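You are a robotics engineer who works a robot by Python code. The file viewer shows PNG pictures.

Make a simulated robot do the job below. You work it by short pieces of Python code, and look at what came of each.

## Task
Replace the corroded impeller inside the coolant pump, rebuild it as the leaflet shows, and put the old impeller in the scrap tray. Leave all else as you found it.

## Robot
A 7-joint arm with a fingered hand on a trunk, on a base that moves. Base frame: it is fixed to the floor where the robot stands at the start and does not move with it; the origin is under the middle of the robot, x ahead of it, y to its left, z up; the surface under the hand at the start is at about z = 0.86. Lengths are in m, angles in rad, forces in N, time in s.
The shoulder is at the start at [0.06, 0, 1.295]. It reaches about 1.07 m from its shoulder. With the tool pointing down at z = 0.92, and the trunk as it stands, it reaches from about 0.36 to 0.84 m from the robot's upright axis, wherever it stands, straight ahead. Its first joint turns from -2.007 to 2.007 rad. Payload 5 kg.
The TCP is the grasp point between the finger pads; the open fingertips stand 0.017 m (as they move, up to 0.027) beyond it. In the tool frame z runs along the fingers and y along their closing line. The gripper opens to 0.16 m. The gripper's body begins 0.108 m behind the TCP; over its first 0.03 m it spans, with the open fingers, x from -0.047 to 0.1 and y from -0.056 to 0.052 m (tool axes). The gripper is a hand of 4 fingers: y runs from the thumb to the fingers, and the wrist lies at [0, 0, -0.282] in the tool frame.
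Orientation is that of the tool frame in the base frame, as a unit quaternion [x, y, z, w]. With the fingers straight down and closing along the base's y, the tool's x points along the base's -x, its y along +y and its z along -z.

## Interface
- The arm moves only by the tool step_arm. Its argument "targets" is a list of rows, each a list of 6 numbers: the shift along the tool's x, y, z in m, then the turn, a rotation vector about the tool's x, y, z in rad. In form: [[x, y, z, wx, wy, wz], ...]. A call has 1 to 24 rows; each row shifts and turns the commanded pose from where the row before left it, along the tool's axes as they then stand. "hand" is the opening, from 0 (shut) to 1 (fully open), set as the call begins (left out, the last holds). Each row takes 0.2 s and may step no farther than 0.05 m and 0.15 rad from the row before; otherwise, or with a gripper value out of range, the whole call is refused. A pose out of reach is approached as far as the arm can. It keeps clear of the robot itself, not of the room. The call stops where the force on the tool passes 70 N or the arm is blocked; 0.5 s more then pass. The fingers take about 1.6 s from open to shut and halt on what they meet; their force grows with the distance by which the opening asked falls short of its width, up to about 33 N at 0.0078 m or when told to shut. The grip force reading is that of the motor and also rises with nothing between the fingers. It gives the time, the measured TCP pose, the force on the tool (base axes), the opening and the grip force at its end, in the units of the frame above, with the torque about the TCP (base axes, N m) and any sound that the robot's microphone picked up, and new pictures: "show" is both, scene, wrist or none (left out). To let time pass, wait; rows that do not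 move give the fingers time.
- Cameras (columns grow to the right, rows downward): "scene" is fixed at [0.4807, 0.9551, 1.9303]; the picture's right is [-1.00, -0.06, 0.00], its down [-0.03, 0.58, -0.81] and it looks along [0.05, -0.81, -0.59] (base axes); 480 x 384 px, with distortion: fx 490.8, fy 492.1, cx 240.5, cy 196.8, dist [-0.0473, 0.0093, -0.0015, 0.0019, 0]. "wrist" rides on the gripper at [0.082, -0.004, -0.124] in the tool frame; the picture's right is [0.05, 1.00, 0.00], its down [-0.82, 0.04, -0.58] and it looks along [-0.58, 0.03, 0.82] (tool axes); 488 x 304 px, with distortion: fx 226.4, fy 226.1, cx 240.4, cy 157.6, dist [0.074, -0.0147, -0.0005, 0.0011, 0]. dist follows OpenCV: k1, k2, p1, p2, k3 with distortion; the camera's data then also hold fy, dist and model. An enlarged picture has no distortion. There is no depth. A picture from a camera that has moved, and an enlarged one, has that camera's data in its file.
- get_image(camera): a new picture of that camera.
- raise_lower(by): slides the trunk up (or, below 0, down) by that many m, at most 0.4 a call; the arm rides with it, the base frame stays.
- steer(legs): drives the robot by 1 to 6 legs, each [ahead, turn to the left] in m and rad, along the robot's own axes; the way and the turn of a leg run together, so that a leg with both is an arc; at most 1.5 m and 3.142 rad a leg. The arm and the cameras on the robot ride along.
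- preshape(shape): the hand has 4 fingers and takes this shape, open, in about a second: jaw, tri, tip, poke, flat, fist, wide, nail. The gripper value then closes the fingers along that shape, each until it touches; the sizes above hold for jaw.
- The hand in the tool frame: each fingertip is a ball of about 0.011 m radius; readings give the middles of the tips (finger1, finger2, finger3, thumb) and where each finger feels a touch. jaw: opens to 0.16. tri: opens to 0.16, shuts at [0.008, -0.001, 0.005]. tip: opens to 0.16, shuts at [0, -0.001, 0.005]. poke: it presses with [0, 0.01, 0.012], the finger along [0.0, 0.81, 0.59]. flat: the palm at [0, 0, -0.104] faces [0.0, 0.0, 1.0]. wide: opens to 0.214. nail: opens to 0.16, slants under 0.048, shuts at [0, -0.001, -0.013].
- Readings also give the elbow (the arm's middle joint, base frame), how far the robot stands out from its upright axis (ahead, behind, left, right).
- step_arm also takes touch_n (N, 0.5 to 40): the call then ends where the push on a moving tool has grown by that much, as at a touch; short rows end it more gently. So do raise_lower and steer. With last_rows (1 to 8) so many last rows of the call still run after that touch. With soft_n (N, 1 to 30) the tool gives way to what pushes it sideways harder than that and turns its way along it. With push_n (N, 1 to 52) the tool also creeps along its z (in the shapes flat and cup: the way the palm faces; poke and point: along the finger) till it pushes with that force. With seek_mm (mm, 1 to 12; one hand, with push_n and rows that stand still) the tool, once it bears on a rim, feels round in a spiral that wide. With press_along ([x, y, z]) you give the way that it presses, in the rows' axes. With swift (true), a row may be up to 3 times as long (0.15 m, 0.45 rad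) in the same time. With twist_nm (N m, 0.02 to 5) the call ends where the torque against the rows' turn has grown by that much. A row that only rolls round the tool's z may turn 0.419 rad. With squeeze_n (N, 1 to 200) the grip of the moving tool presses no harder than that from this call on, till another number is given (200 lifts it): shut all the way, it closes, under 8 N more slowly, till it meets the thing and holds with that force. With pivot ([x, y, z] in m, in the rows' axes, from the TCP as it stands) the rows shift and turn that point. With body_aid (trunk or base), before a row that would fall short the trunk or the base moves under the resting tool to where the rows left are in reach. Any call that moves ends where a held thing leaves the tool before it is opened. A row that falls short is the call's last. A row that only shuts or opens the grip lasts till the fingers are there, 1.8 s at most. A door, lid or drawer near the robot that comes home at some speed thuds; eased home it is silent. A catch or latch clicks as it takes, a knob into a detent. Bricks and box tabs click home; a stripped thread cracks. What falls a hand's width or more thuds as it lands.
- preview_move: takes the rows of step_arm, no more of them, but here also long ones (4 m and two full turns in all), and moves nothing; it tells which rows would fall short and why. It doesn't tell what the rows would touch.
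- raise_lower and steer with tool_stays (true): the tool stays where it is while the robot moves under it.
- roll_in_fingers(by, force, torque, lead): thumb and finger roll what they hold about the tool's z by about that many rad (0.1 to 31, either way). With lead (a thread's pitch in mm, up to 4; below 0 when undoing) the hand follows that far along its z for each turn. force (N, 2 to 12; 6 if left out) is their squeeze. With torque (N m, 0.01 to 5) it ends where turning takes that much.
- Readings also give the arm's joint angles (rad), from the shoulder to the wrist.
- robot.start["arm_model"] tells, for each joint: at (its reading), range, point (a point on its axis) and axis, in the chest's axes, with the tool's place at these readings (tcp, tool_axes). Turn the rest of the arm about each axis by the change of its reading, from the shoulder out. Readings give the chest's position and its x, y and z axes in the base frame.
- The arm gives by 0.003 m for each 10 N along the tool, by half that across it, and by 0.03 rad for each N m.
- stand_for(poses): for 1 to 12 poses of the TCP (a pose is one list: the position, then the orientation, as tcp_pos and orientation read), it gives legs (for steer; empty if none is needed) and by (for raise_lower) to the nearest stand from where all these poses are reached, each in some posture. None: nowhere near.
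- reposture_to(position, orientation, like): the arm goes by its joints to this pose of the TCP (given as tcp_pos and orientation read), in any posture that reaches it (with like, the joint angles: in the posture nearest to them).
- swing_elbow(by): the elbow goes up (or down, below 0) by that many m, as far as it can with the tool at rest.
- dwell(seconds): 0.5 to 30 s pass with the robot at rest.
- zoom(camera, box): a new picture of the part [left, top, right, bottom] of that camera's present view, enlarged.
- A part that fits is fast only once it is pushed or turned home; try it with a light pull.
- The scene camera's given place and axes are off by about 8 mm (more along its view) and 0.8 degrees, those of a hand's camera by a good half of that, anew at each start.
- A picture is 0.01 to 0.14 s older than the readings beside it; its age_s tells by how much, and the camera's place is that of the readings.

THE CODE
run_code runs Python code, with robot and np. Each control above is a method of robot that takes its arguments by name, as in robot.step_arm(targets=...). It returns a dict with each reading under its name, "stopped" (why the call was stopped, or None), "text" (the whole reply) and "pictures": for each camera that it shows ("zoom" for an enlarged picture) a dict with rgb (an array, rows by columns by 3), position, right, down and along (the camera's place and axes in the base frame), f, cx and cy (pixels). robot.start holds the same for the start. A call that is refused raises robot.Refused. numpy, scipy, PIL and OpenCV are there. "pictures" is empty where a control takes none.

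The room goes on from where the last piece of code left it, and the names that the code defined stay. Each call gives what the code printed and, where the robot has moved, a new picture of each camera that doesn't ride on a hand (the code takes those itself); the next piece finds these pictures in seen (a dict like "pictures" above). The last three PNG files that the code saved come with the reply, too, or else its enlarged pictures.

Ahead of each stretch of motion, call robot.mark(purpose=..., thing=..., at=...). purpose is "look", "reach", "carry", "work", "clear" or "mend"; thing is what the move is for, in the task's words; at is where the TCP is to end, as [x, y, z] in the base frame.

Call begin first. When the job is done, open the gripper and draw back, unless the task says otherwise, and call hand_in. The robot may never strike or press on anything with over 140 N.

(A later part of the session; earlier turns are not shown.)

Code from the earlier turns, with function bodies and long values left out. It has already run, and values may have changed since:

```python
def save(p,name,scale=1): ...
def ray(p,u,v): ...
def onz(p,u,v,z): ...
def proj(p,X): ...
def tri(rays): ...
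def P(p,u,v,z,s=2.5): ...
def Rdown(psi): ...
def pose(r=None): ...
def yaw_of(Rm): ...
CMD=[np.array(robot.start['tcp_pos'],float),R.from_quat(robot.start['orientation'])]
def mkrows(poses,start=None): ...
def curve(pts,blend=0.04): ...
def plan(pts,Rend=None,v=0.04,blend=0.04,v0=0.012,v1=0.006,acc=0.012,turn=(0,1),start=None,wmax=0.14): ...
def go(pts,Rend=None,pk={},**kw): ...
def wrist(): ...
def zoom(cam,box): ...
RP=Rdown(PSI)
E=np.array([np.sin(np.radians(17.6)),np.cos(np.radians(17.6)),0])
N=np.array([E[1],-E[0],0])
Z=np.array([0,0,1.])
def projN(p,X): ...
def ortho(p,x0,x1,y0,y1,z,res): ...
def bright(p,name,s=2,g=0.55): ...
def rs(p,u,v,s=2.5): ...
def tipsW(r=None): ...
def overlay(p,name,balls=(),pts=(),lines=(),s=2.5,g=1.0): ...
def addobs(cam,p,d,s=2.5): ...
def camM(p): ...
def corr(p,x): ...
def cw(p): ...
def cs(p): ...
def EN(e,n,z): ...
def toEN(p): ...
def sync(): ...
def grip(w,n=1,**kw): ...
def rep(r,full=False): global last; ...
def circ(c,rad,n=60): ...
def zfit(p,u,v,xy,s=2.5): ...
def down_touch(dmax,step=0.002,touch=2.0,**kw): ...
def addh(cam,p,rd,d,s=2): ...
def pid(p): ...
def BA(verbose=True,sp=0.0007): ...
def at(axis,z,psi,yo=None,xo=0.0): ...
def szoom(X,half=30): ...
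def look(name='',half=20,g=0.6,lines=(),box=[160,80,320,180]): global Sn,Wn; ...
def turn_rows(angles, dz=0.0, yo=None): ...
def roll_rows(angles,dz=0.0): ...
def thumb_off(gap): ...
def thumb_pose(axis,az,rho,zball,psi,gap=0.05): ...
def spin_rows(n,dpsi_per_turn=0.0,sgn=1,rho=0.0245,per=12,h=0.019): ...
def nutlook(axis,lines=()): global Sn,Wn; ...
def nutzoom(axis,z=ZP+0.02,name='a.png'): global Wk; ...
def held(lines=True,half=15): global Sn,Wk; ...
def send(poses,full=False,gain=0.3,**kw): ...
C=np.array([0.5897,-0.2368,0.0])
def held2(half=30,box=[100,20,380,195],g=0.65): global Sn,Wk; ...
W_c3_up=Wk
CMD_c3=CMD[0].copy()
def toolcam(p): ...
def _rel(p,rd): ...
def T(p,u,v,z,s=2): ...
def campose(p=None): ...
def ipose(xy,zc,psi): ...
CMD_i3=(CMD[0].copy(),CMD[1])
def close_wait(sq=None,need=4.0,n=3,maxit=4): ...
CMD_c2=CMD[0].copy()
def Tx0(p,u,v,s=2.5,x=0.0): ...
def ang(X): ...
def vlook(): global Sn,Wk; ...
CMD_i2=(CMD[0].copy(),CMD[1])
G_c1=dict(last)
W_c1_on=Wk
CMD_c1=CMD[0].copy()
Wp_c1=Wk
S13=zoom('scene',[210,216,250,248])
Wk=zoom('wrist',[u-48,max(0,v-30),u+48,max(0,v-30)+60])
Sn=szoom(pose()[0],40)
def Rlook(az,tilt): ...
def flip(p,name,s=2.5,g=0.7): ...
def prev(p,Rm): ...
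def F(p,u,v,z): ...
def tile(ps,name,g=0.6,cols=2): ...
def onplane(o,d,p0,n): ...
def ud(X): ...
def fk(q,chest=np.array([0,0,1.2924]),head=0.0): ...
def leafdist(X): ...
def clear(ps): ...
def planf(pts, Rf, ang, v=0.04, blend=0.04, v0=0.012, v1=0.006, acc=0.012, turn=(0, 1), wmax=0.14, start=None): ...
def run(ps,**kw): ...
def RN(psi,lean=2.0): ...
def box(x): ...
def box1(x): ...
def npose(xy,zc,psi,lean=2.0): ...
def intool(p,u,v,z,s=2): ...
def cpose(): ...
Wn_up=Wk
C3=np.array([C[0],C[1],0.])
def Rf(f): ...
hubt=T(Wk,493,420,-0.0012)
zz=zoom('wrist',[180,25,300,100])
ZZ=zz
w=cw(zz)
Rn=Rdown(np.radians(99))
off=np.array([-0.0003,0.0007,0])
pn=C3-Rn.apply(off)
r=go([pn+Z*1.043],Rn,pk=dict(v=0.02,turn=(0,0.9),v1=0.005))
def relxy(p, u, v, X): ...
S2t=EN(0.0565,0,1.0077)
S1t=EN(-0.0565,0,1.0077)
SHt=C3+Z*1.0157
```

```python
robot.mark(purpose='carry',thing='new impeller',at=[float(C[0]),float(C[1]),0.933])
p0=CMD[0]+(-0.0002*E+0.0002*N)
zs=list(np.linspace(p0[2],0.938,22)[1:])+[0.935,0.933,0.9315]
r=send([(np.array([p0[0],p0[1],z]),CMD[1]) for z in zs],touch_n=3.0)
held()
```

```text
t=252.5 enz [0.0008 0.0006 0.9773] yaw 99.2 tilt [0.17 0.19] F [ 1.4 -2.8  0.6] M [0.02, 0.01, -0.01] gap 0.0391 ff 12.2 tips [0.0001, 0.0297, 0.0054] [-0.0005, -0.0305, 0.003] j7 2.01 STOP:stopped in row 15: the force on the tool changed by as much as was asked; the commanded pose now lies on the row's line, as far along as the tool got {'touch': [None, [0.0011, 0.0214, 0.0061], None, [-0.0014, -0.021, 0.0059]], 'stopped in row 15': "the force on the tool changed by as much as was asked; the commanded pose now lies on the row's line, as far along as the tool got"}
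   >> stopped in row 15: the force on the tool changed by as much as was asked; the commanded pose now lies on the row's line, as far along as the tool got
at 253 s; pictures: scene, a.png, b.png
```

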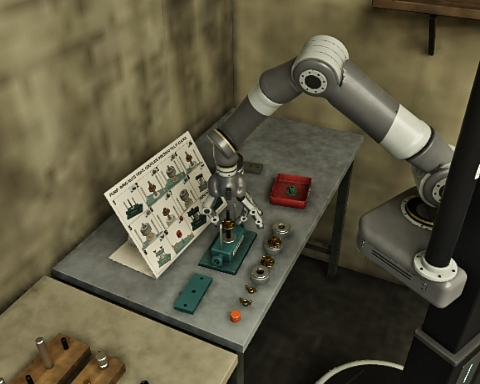

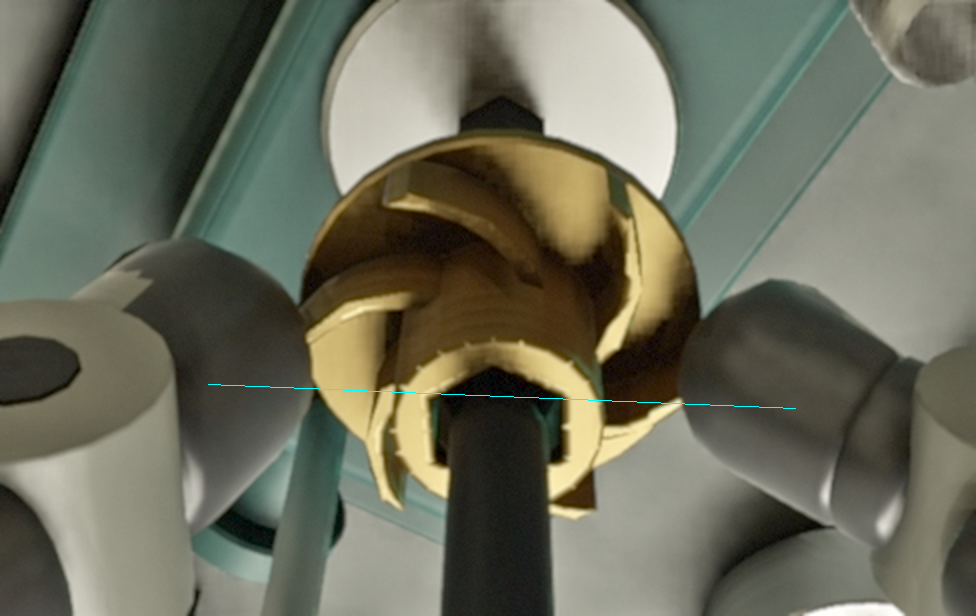

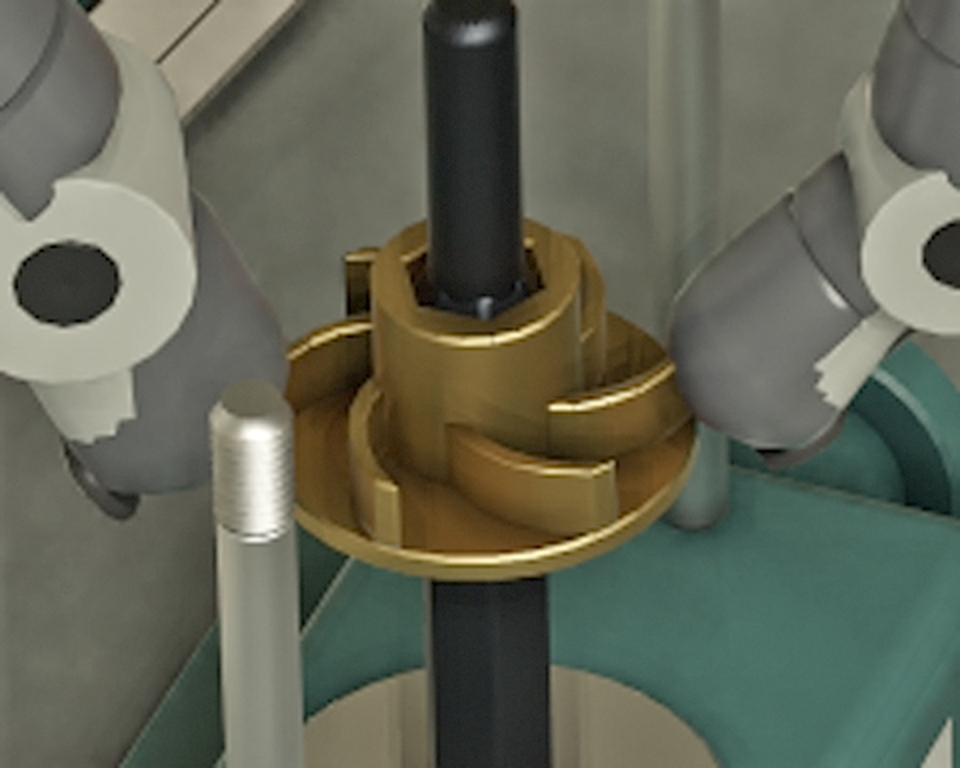

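```python
p0=CMD[0]+(0.0003*E-0.0009*N)
zs=list(np.linspace(p0[2],0.938,9)[1:])+[0.9355,0.9335,0.932]
r=send([(np.array([p0[0],p0[1],z]),CMD[1]) for z in zs],touch_n=4.0)
held()
```

```text
t=255.0 enz [0.0015 0.0003 0.9311] yaw 99.2 tilt [0.17 0.19] F [ 0.8 -1.1 -0.6] M [0.04, 0.02, 0.0] gap 0.039 ff 12.0 tips [0.0001, 0.0297, 0.0054] [-0.0005, -0.0305, 0.003] j7 2.01  {'touch': [None, [0.0011, 0.0219, 0.0057], None, [-0.0025, -0.0207, 0.0068]]}
at 255 s; pictures: scene, a.png, b.png
```

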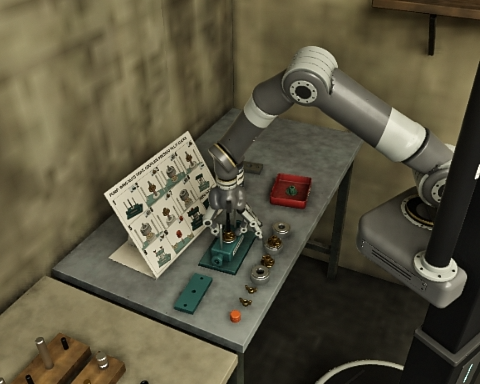

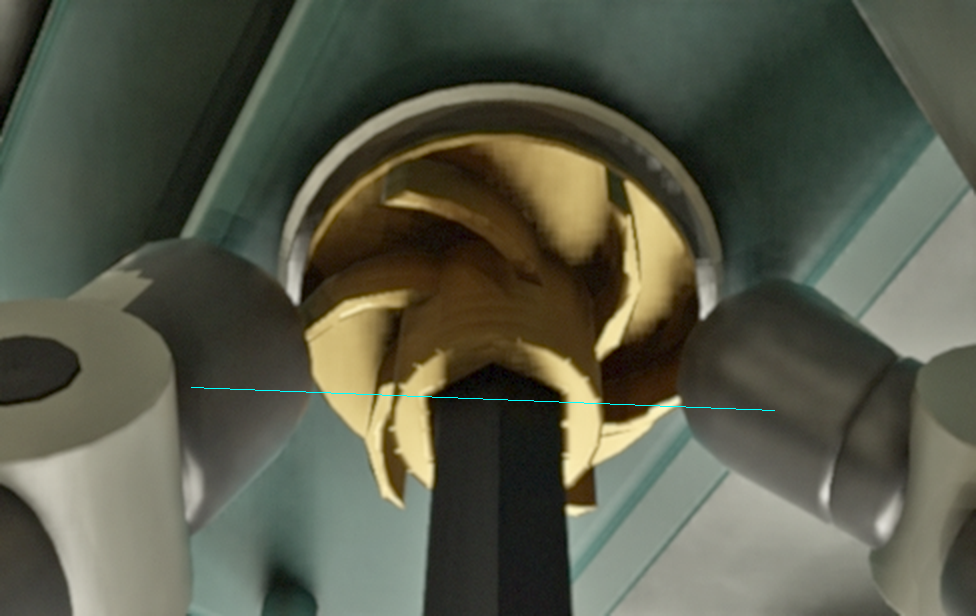

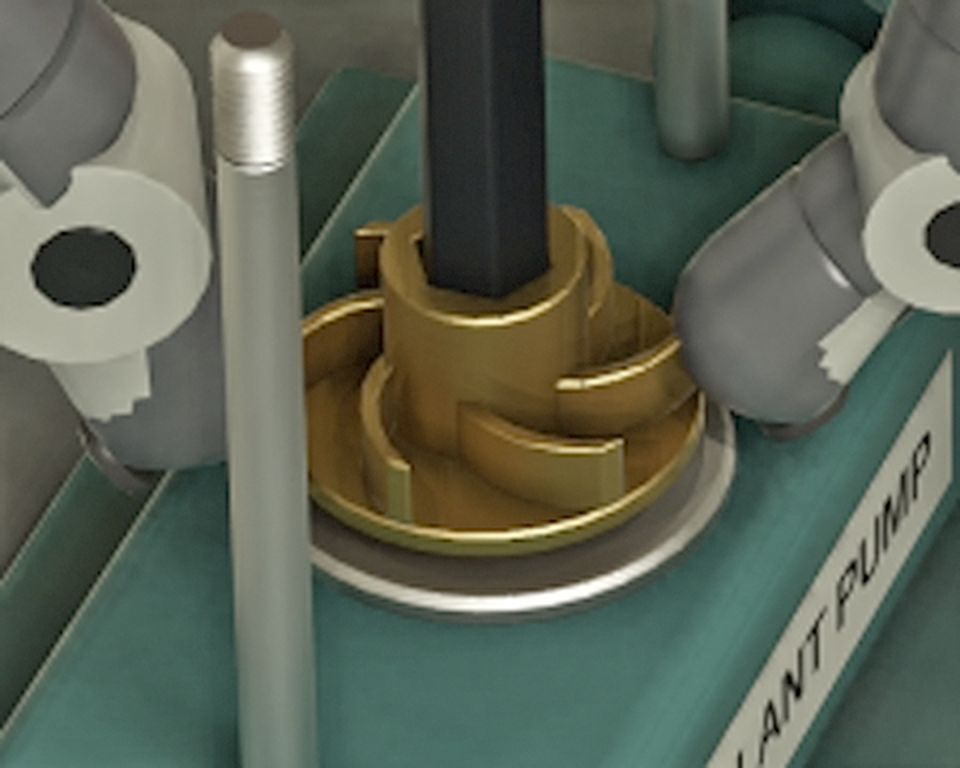

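```python
r=down_touch(0.003,step=0.001,touch=2.0)
robot.mark(purpose='clear',thing='new impeller',at=[float(C[0]),float(C[1]),1.045])
r=grip(0.056,n=3,squeeze_n=200)
held(); W_new_seated=Wk; S_new_seated=Sn
print(CMD_c1[0] if isinstance(CMD_c1,(list,tuple)) else CMD_c1, CMD_c2, CMD_c3, CMD_i2, CMD_i3)
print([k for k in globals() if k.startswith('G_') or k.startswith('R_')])
```

```text
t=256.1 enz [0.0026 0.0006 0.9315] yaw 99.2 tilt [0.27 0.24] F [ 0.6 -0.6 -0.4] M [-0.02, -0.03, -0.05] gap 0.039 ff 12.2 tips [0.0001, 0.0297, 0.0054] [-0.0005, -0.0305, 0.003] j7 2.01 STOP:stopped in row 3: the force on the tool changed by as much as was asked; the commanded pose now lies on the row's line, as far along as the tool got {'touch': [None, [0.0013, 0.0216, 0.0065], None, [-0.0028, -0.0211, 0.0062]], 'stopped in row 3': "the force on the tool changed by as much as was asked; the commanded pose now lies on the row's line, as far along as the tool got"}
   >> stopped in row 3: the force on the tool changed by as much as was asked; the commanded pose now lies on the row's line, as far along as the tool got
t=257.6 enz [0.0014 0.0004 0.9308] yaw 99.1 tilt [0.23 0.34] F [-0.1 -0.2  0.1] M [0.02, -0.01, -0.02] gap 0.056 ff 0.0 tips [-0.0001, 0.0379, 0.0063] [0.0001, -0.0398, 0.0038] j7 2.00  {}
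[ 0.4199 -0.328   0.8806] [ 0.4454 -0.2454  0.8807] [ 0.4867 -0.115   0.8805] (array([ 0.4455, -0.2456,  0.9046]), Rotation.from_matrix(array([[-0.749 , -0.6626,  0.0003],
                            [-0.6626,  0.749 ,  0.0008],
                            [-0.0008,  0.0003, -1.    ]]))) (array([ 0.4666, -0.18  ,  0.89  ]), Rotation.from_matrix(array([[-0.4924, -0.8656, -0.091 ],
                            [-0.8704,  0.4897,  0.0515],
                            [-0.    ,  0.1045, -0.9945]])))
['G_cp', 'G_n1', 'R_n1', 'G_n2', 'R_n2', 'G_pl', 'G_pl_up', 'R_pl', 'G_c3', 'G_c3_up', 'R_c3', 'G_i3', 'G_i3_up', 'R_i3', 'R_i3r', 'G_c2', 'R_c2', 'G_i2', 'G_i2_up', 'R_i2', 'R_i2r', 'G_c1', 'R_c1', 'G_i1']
at 258 s; pictures: scene, a.png, b.png
```

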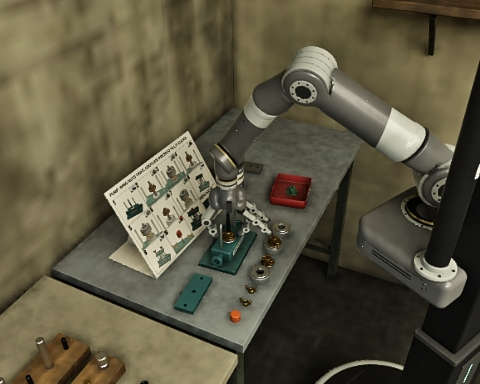

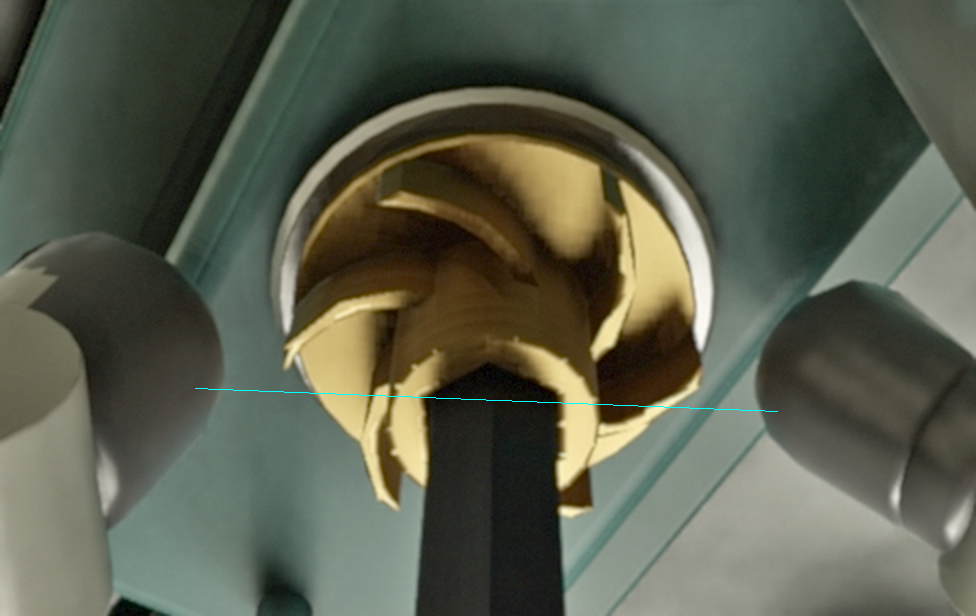

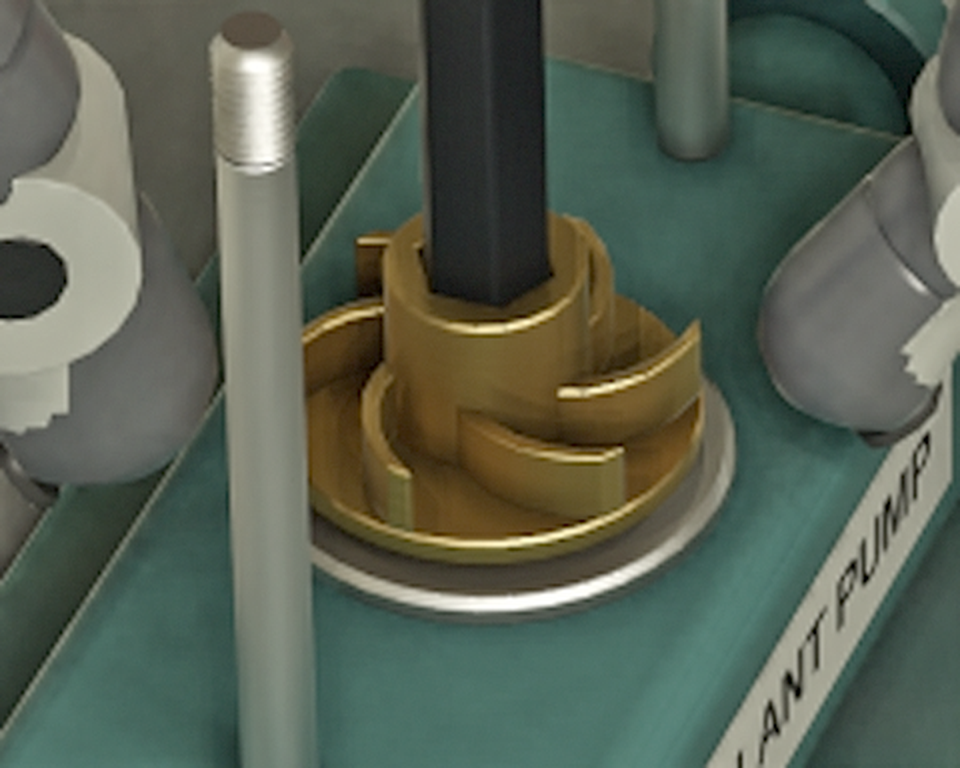

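```python
def withdraw_to(xy,zhover,Rend,zclear=1.047,turn=(0.25,0.95),**kw):
    p0=CMD[0].copy(); d=np.array([xy[0]-p0[0],xy[1]-p0[1],0]); L=np.linalg.norm(d); d/=L
    a=np.array([p0[0],p0[1],zclear+0.008]); b=a+d*min(0.075,L*0.5); e=np.array([xy[0],xy[1],zhover])
    return go([a,b,e],Rend,pk=dict(v=0.04,blend=0.02,turn=turn,v1=0.01),**kw)
robot.mark(purpose='reach',thing='casing',at=[0.4199,-0.328,0.8806])
c1=np.array([0.4196,-0.3278,0.])
r=withdraw_to(c1,0.965,RP)
rep(robot.preshape(shape='jaw'))
ps=plan([c1+Z*0.8806],RP,v=0.014,v0=0.008,v1=0.004,acc=0.006); print(len(ps))
r=send(ps,hand=0.074/0.16,squeeze_n=200)
held(); bright(Wp_c1,'b.png',2,0.6)
tile([S13,szoom(C3+Z*0.92,15)],'c.png')
```

```text
t=260.3 enz [-0.1399 -0.1351  0.965 ] yaw 72.4 tilt [0.09 0.07] F [-0.3 -0.   0.2] M [-0.02, 0.03, 0.0] gap 0.0561 ff 0.0 tips [-0.0001, 0.0379, 0.0063] [0.0001, -0.0398, 0.0038] j7 2.00  {}
t=261.2 enz [-0.1399 -0.1348  0.9652] yaw 72.4 tilt [0.09 0.07] F [ 0.6 -0.2 -0.2] M [0.04, 0.02, -0.02] gap 0.1598 ff 0.1 tips [-0.0001, 0.0898, 0.0067] [-0.0001, -0.0891, 0.0055] j7 2.01  {}
7
t=263.1 enz [-0.1395 -0.1351  0.882 ] yaw 72.4 tilt [ 0.07 -0.09] F [-0.4  0.2  0.5] M [0.0, 0.04, 0.02] gap 0.0714 ff 0.1 tips [-0.0001, 0.0438, 0.0065] [-0.0001, -0.0504, 0.0043] j7 1.93  {}
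at 263 s; pictures: scene, a.png, b.png, c.png
```

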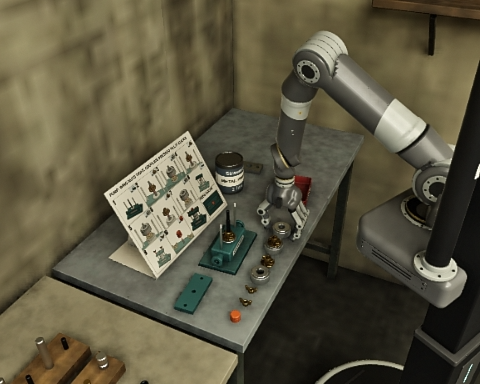

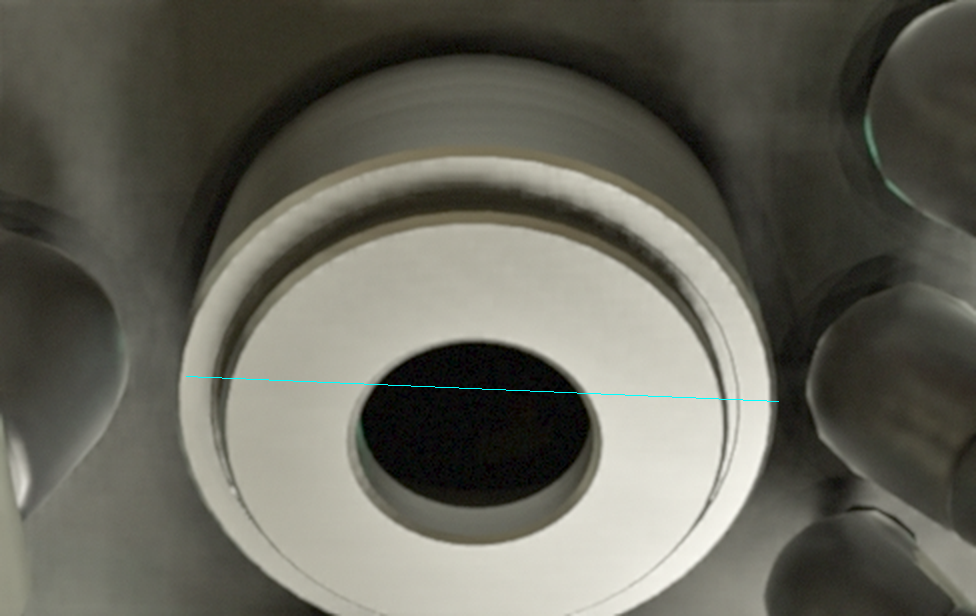

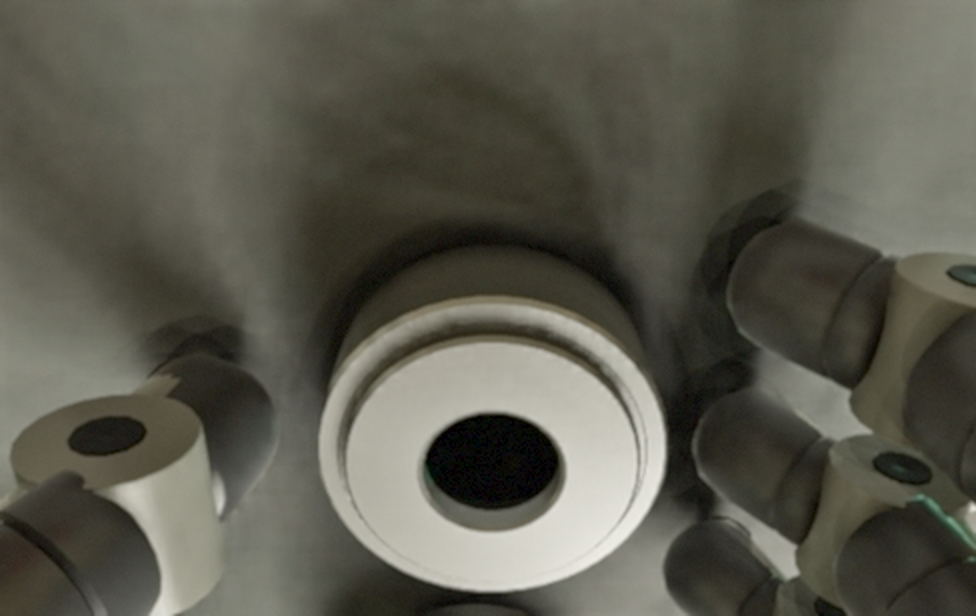

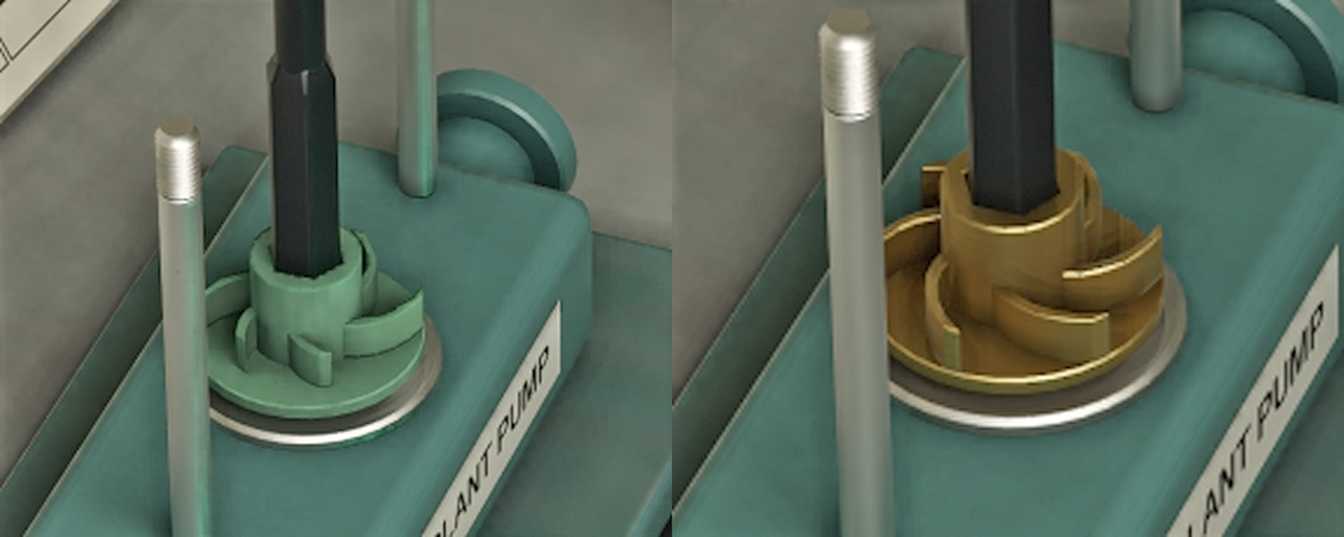

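```python
r=close_wait(14,need=11)
held2(); Wg_c1=Wk
def carry_to_shaft(xy,zabove,Rend=None,zclear=None,turn=(0.1,0.8),**kw):
    p0=CMD[0].copy(); zc=zclear or zabove+0.006
    d=np.array([xy[0]-p0[0],xy[1]-p0[1],0]); L=np.linalg.norm(d); d/=L
    e=np.array([xy[0],xy[1],zabove]); b=e-d*0.085; b[2]=zc+0.006; a=p0+Z*0.05; c_=e.copy(); c_[2]=zc+0.006
    return go([a,b,c_,e],Rend,pk=dict(v=0.035,v0=0.006,blend=0.02,turn=turn,v1=0.004),**kw)
robot.mark(purpose='carry',thing='casing',at=[float(C[0]),float(C[1]),0.929])
print(toEN(pose(G_c1)[0]) if isinstance(G_c1,dict) else G_c1)
r=carry_to_shaft(C3,1.046,RP)
held2(); Wu_c1=Wk
tile([W_c1_on,Wg_c1,W_c3_up,Wu_c1],'c.png')
```

```text
t=264.8 enz [-0.1393 -0.1356  0.8822] yaw 72.5 tilt [ 0.07 -0.09] F [-0.1  0.   0.1] M [0.03, 0.0, 0.0] gap 0.0487 ff 0.1 tips [0.0004, 0.0389, 0.0068] [0.0003, -0.0442, 0.0043] j7 1.93  {'touch': [None, None, [-0.0227, 0.0197, 0.0069], [-0.0005, -0.0323, 0.0037]]}
t=265.6 enz [-0.1395 -0.1352  0.8817] yaw 72.4 tilt [ 0.07 -0.09] F [ 0.3 -0.2  0.2] M [0.02, 0.06, -0.02] gap 0.0458 ff 13.6 tips [-0.0001, 0.0365, 0.0058] [-0.0007, -0.0417, 0.0035] j7 1.93  {'touch': [[0.0231, 0.0142, 0.0056], [-0.0023, 0.0276, 0.0063], [-0.0232, 0.0191, 0.0059], [-0.0002, -0.0327, 0.0037]]}
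[-0.0003 -0.0002  0.9294]
t=268.3 enz [ 0.0004 -0.0003  1.0453] yaw 72.4 tilt [-0.21 -0.3 ] F [ 0.5  0.6 -2.2] M [0.01, 0.01, 0.0] gap 0.0455 ff 14.4 tips [0.0003, 0.0355, 0.0059] [-0.0007, -0.0417, 0.0035] j7 2.39  {'touch': [[0.0222, 0.014, 0.0066], [-0.0023, 0.0282, 0.0064], [-0.023, 0.0184, 0.0064], [-0.0009, -0.0322, 0.005]]}
at 268 s; pictures: scene, a.png, b.png, c.png
```

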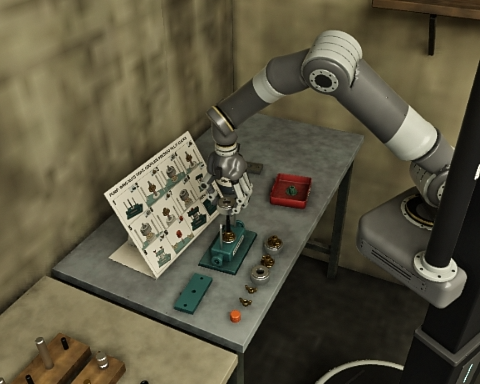

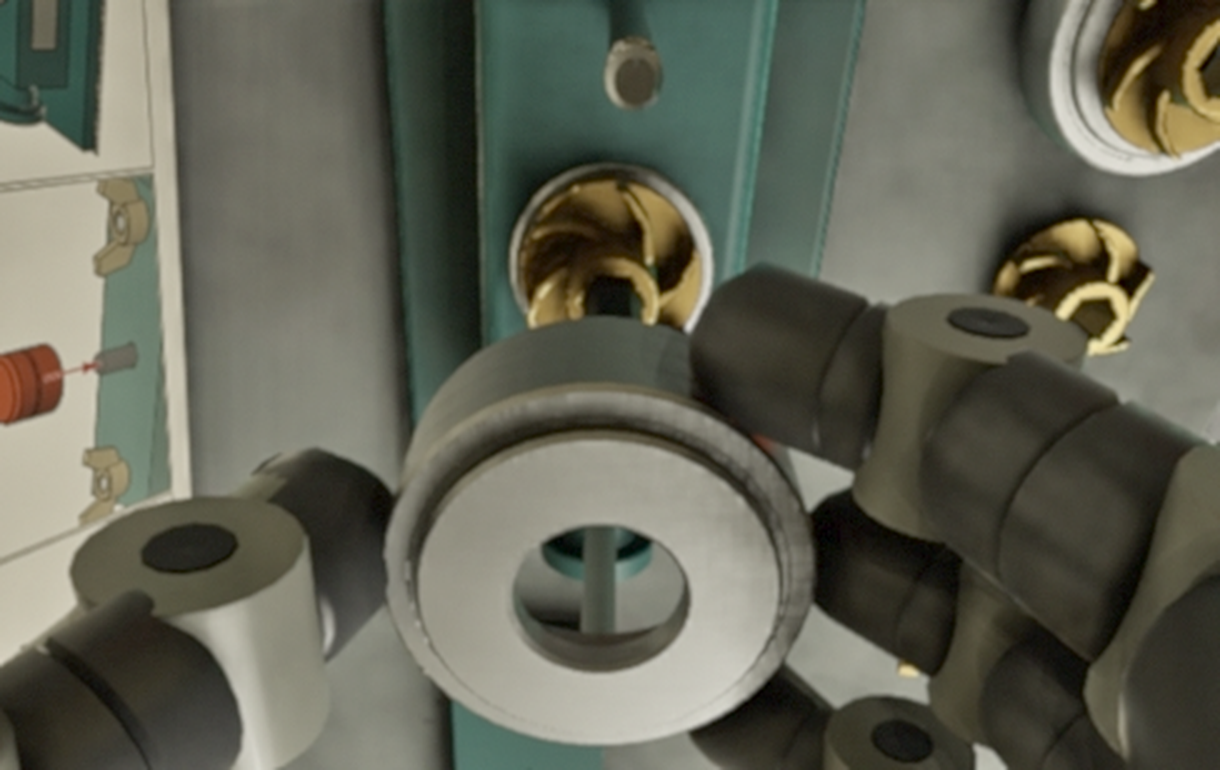

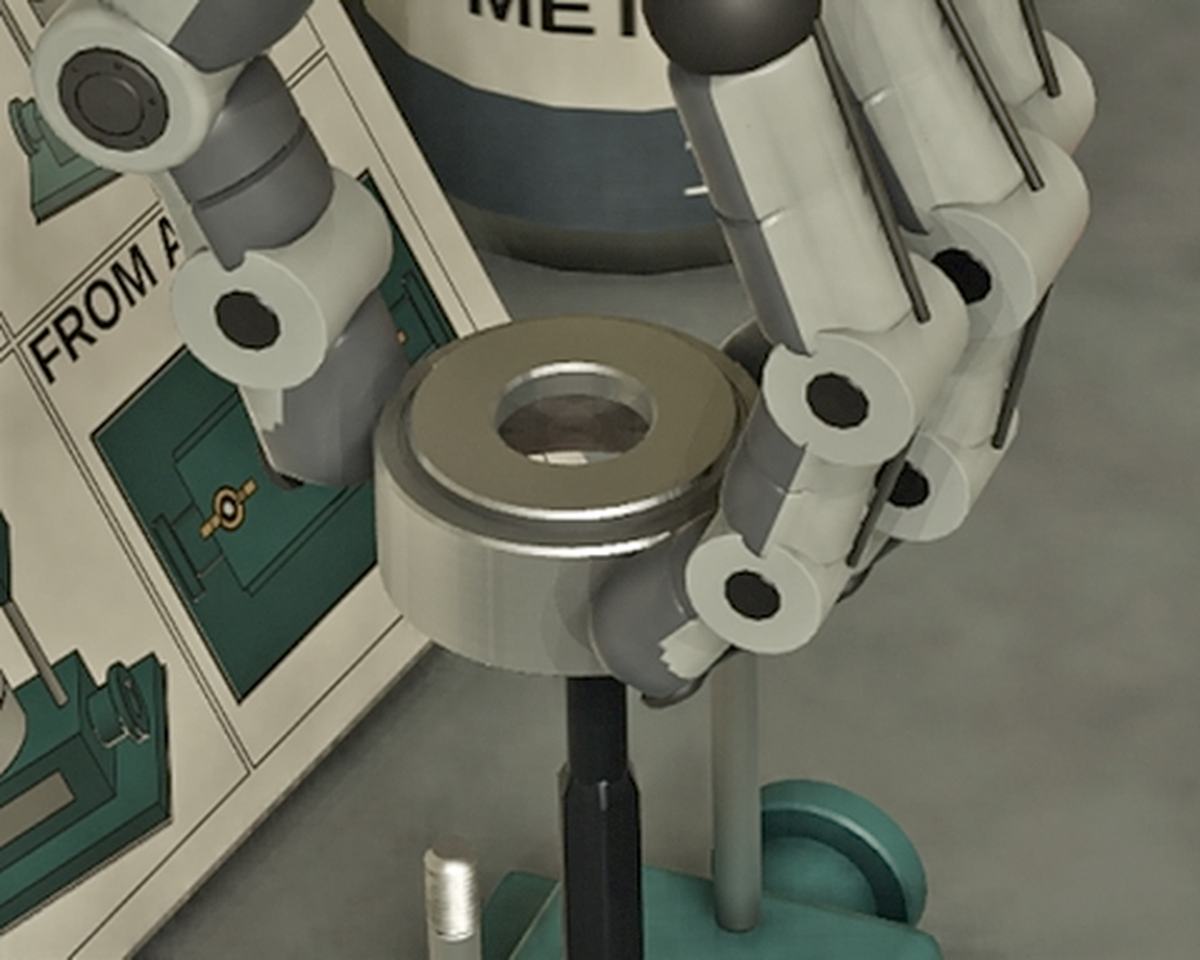

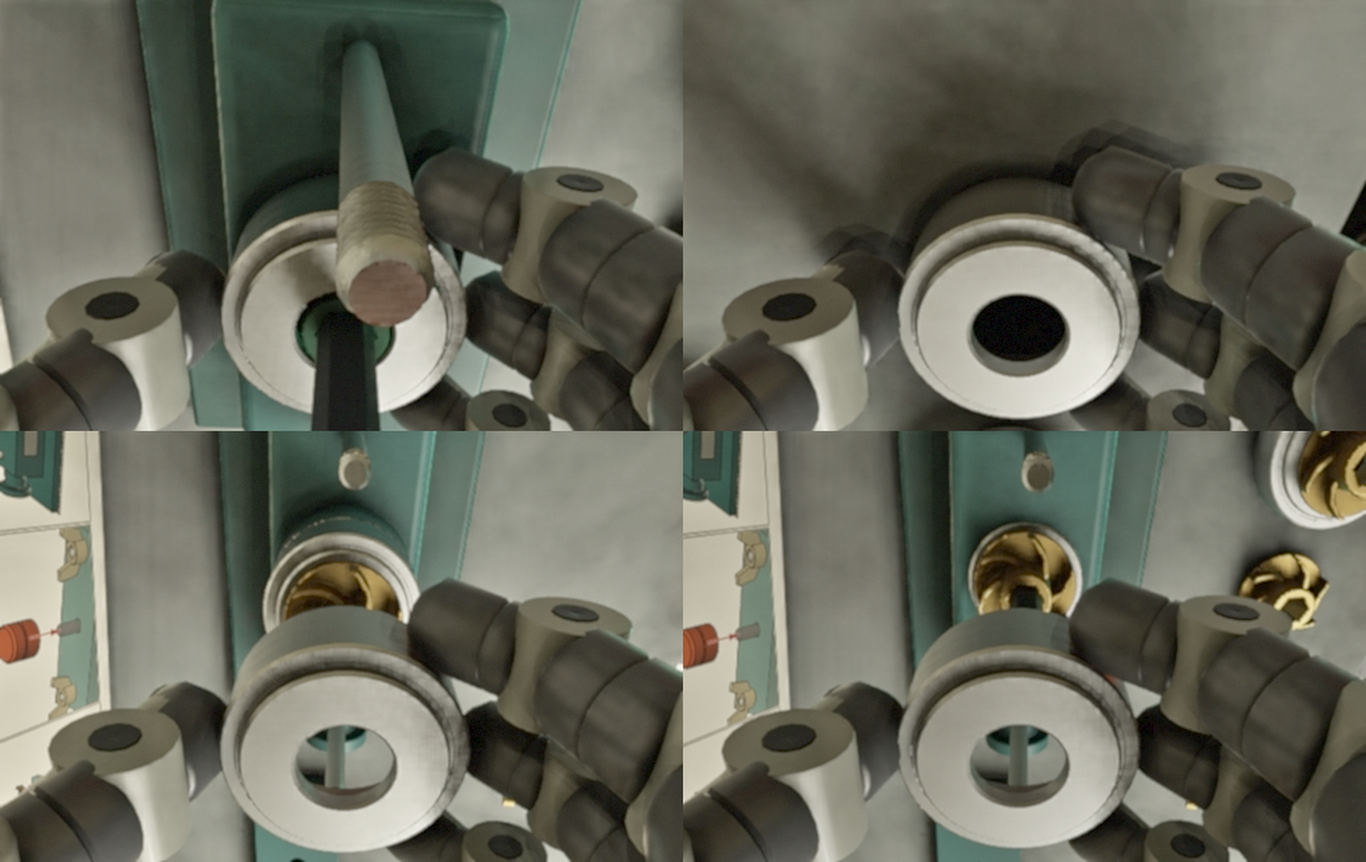

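```python
def hole_fit(p,guess,s=2.5):
    return T(p,guess[0],guess[1],-0.007,s)
cur=T(Wu_c1,602,597,-0.007,2.5); ref=T(W_c1_on,346,332,-0.007,1.4); print(cur,ref)
print('now',toEN(relxy(Wu_c1,634*0.8,76*0.8,S1t)),toEN(CMD[0]))
dxy=RP.apply([cur[0],cur[1],0]); pt=C3-dxy; print('target',toEN(pt+Z),'ref',toEN(C3-RP.apply([ref[0],ref[1],0])+Z))
def lower(pt,zfast,zend,touch=3.0,vf=0.016,step=0.003,Rend=None):
    r=go([pt+Z*(CMD[0][2]-0.01),pt+Z*zfast],Rend,pk=dict(v=vf,v0=0.006,v1=0.006,acc=0.006,blend=0.005,turn=(0,0.3)))
    return r
r=lower(pt,0.942,0.929)
held2()
```

```text
[ 0.0011 -0.0013 -0.007 ] [ 0.0018  0.0009 -0.007 ]
now [0.0011 0.0005 1.0441] [ 0.0001 -0.0001  1.0458]
target [ 0.0011 -0.0013  1.    ] ref [0.0018 0.0009 1.    ]
t=270.3 enz [ 0.0001 -0.0021  0.9402] yaw 72.4 tilt [-0.12 -0.23] F [-0.1 -0.2 -2. ] M [0.02, 0.01, -0.02] gap 0.0448 ff 14.1 tips [-0.0006, 0.037, 0.0059] [-0.0007, -0.0417, 0.0035] j7 2.37  {'touch': [[0.023, 0.0138, 0.007], [-0.0018, 0.0282, 0.0064], [-0.0229, 0.0172, 0.0058], [-0.0016, -0.0323, 0.0033]]}
at 270 s; pictures: scene, a.png, b.png
```

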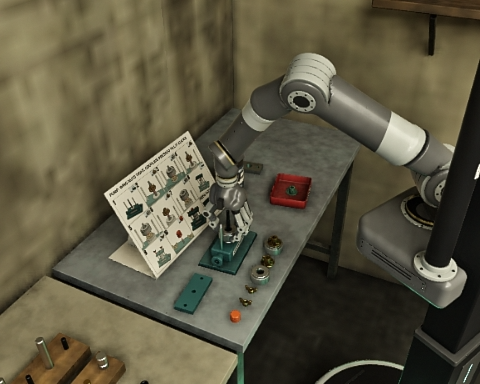

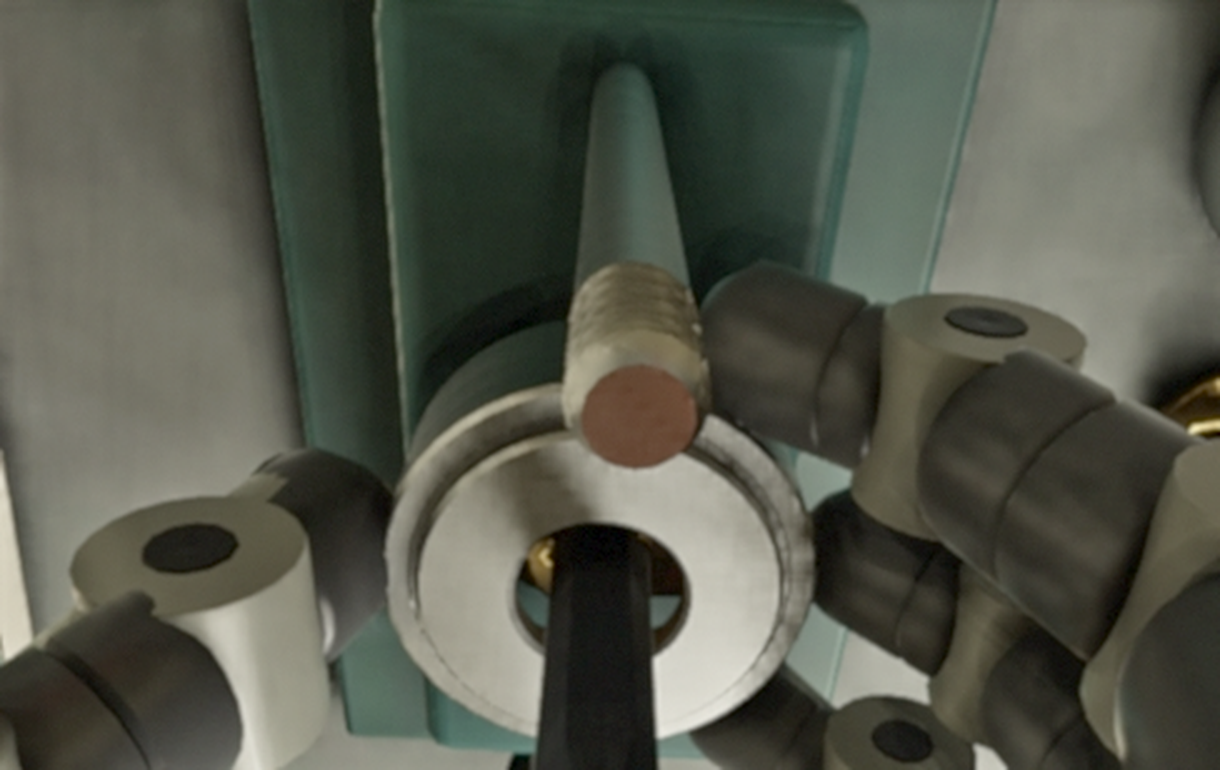

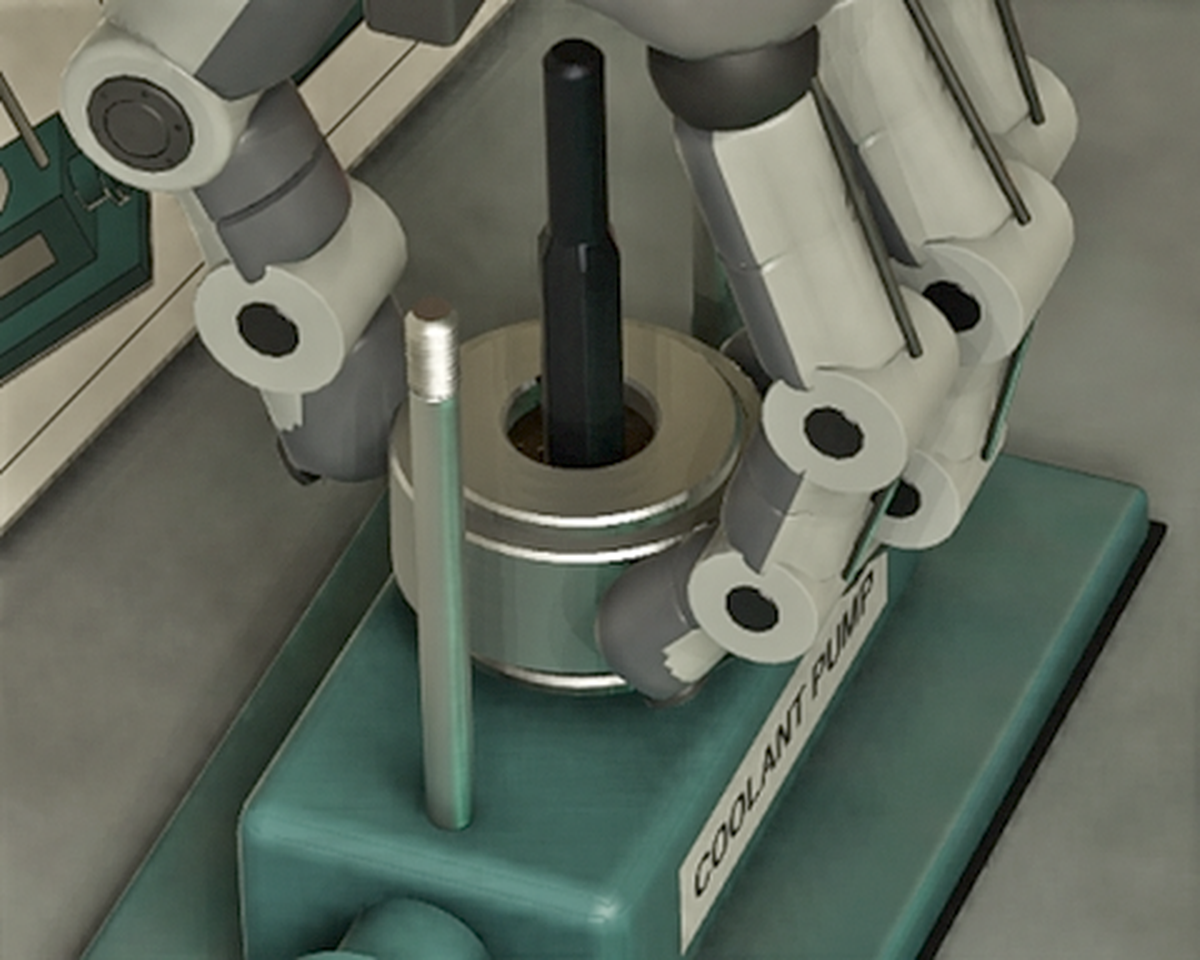

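```python
print('now',toEN(relxy(Wk,639*0.8,416*0.8,S1t)),toEN(campose(Wk)[0]),toEN(CMD[0]))
p0=CMD[0]+0.0003*E
r=send([(np.array([p0[0],p0[1],z]),CMD[1]) for z in (0.937,0.934,0.932,0.930,0.9285,0.927)],touch_n=4.0)
held2(); tile([W_c1_on,Wk],'c.png')
```

```text
now [-0.0016 -0.0012  0.9414] [ 0.0012 -0.0013  0.9414] [ 0.0008 -0.0015  0.9415]
t=272.0 enz [-0.0019 -0.0016  0.9317] yaw 72.4 tilt [-0.21 -0.3 ] F [-0.2 -1.4 -1.4] M [-0.02, 0.08, -0.02] gap 0.0447 ff 14.2 tips [-0.0006, 0.037, 0.0059] [-0.0002, -0.0409, 0.0038] j7 2.37 STOP:stopped in row 6: the force on the tool changed by as much as was asked; the commanded pose now lies on the row's line, as far along as the tool got {'touch': [[0.0235, 0.0136, 0.0053], [-0.0015, 0.028, 0.0053], [-0.0224, 0.0178, 0.0059], [-0.0025, -0.0319, 0.0032]], 'stopped in row 6': "the force on the tool changed by as much as was asked; the commanded pose now lies on the row's line, as far along as the tool got"}
   >> stopped in row 6: the force on the tool changed by as much as was asked; the commanded pose now lies on the row's line, as far along as the tool got
at 272 s; pictures: scene, a.png, b.png, c.png
```

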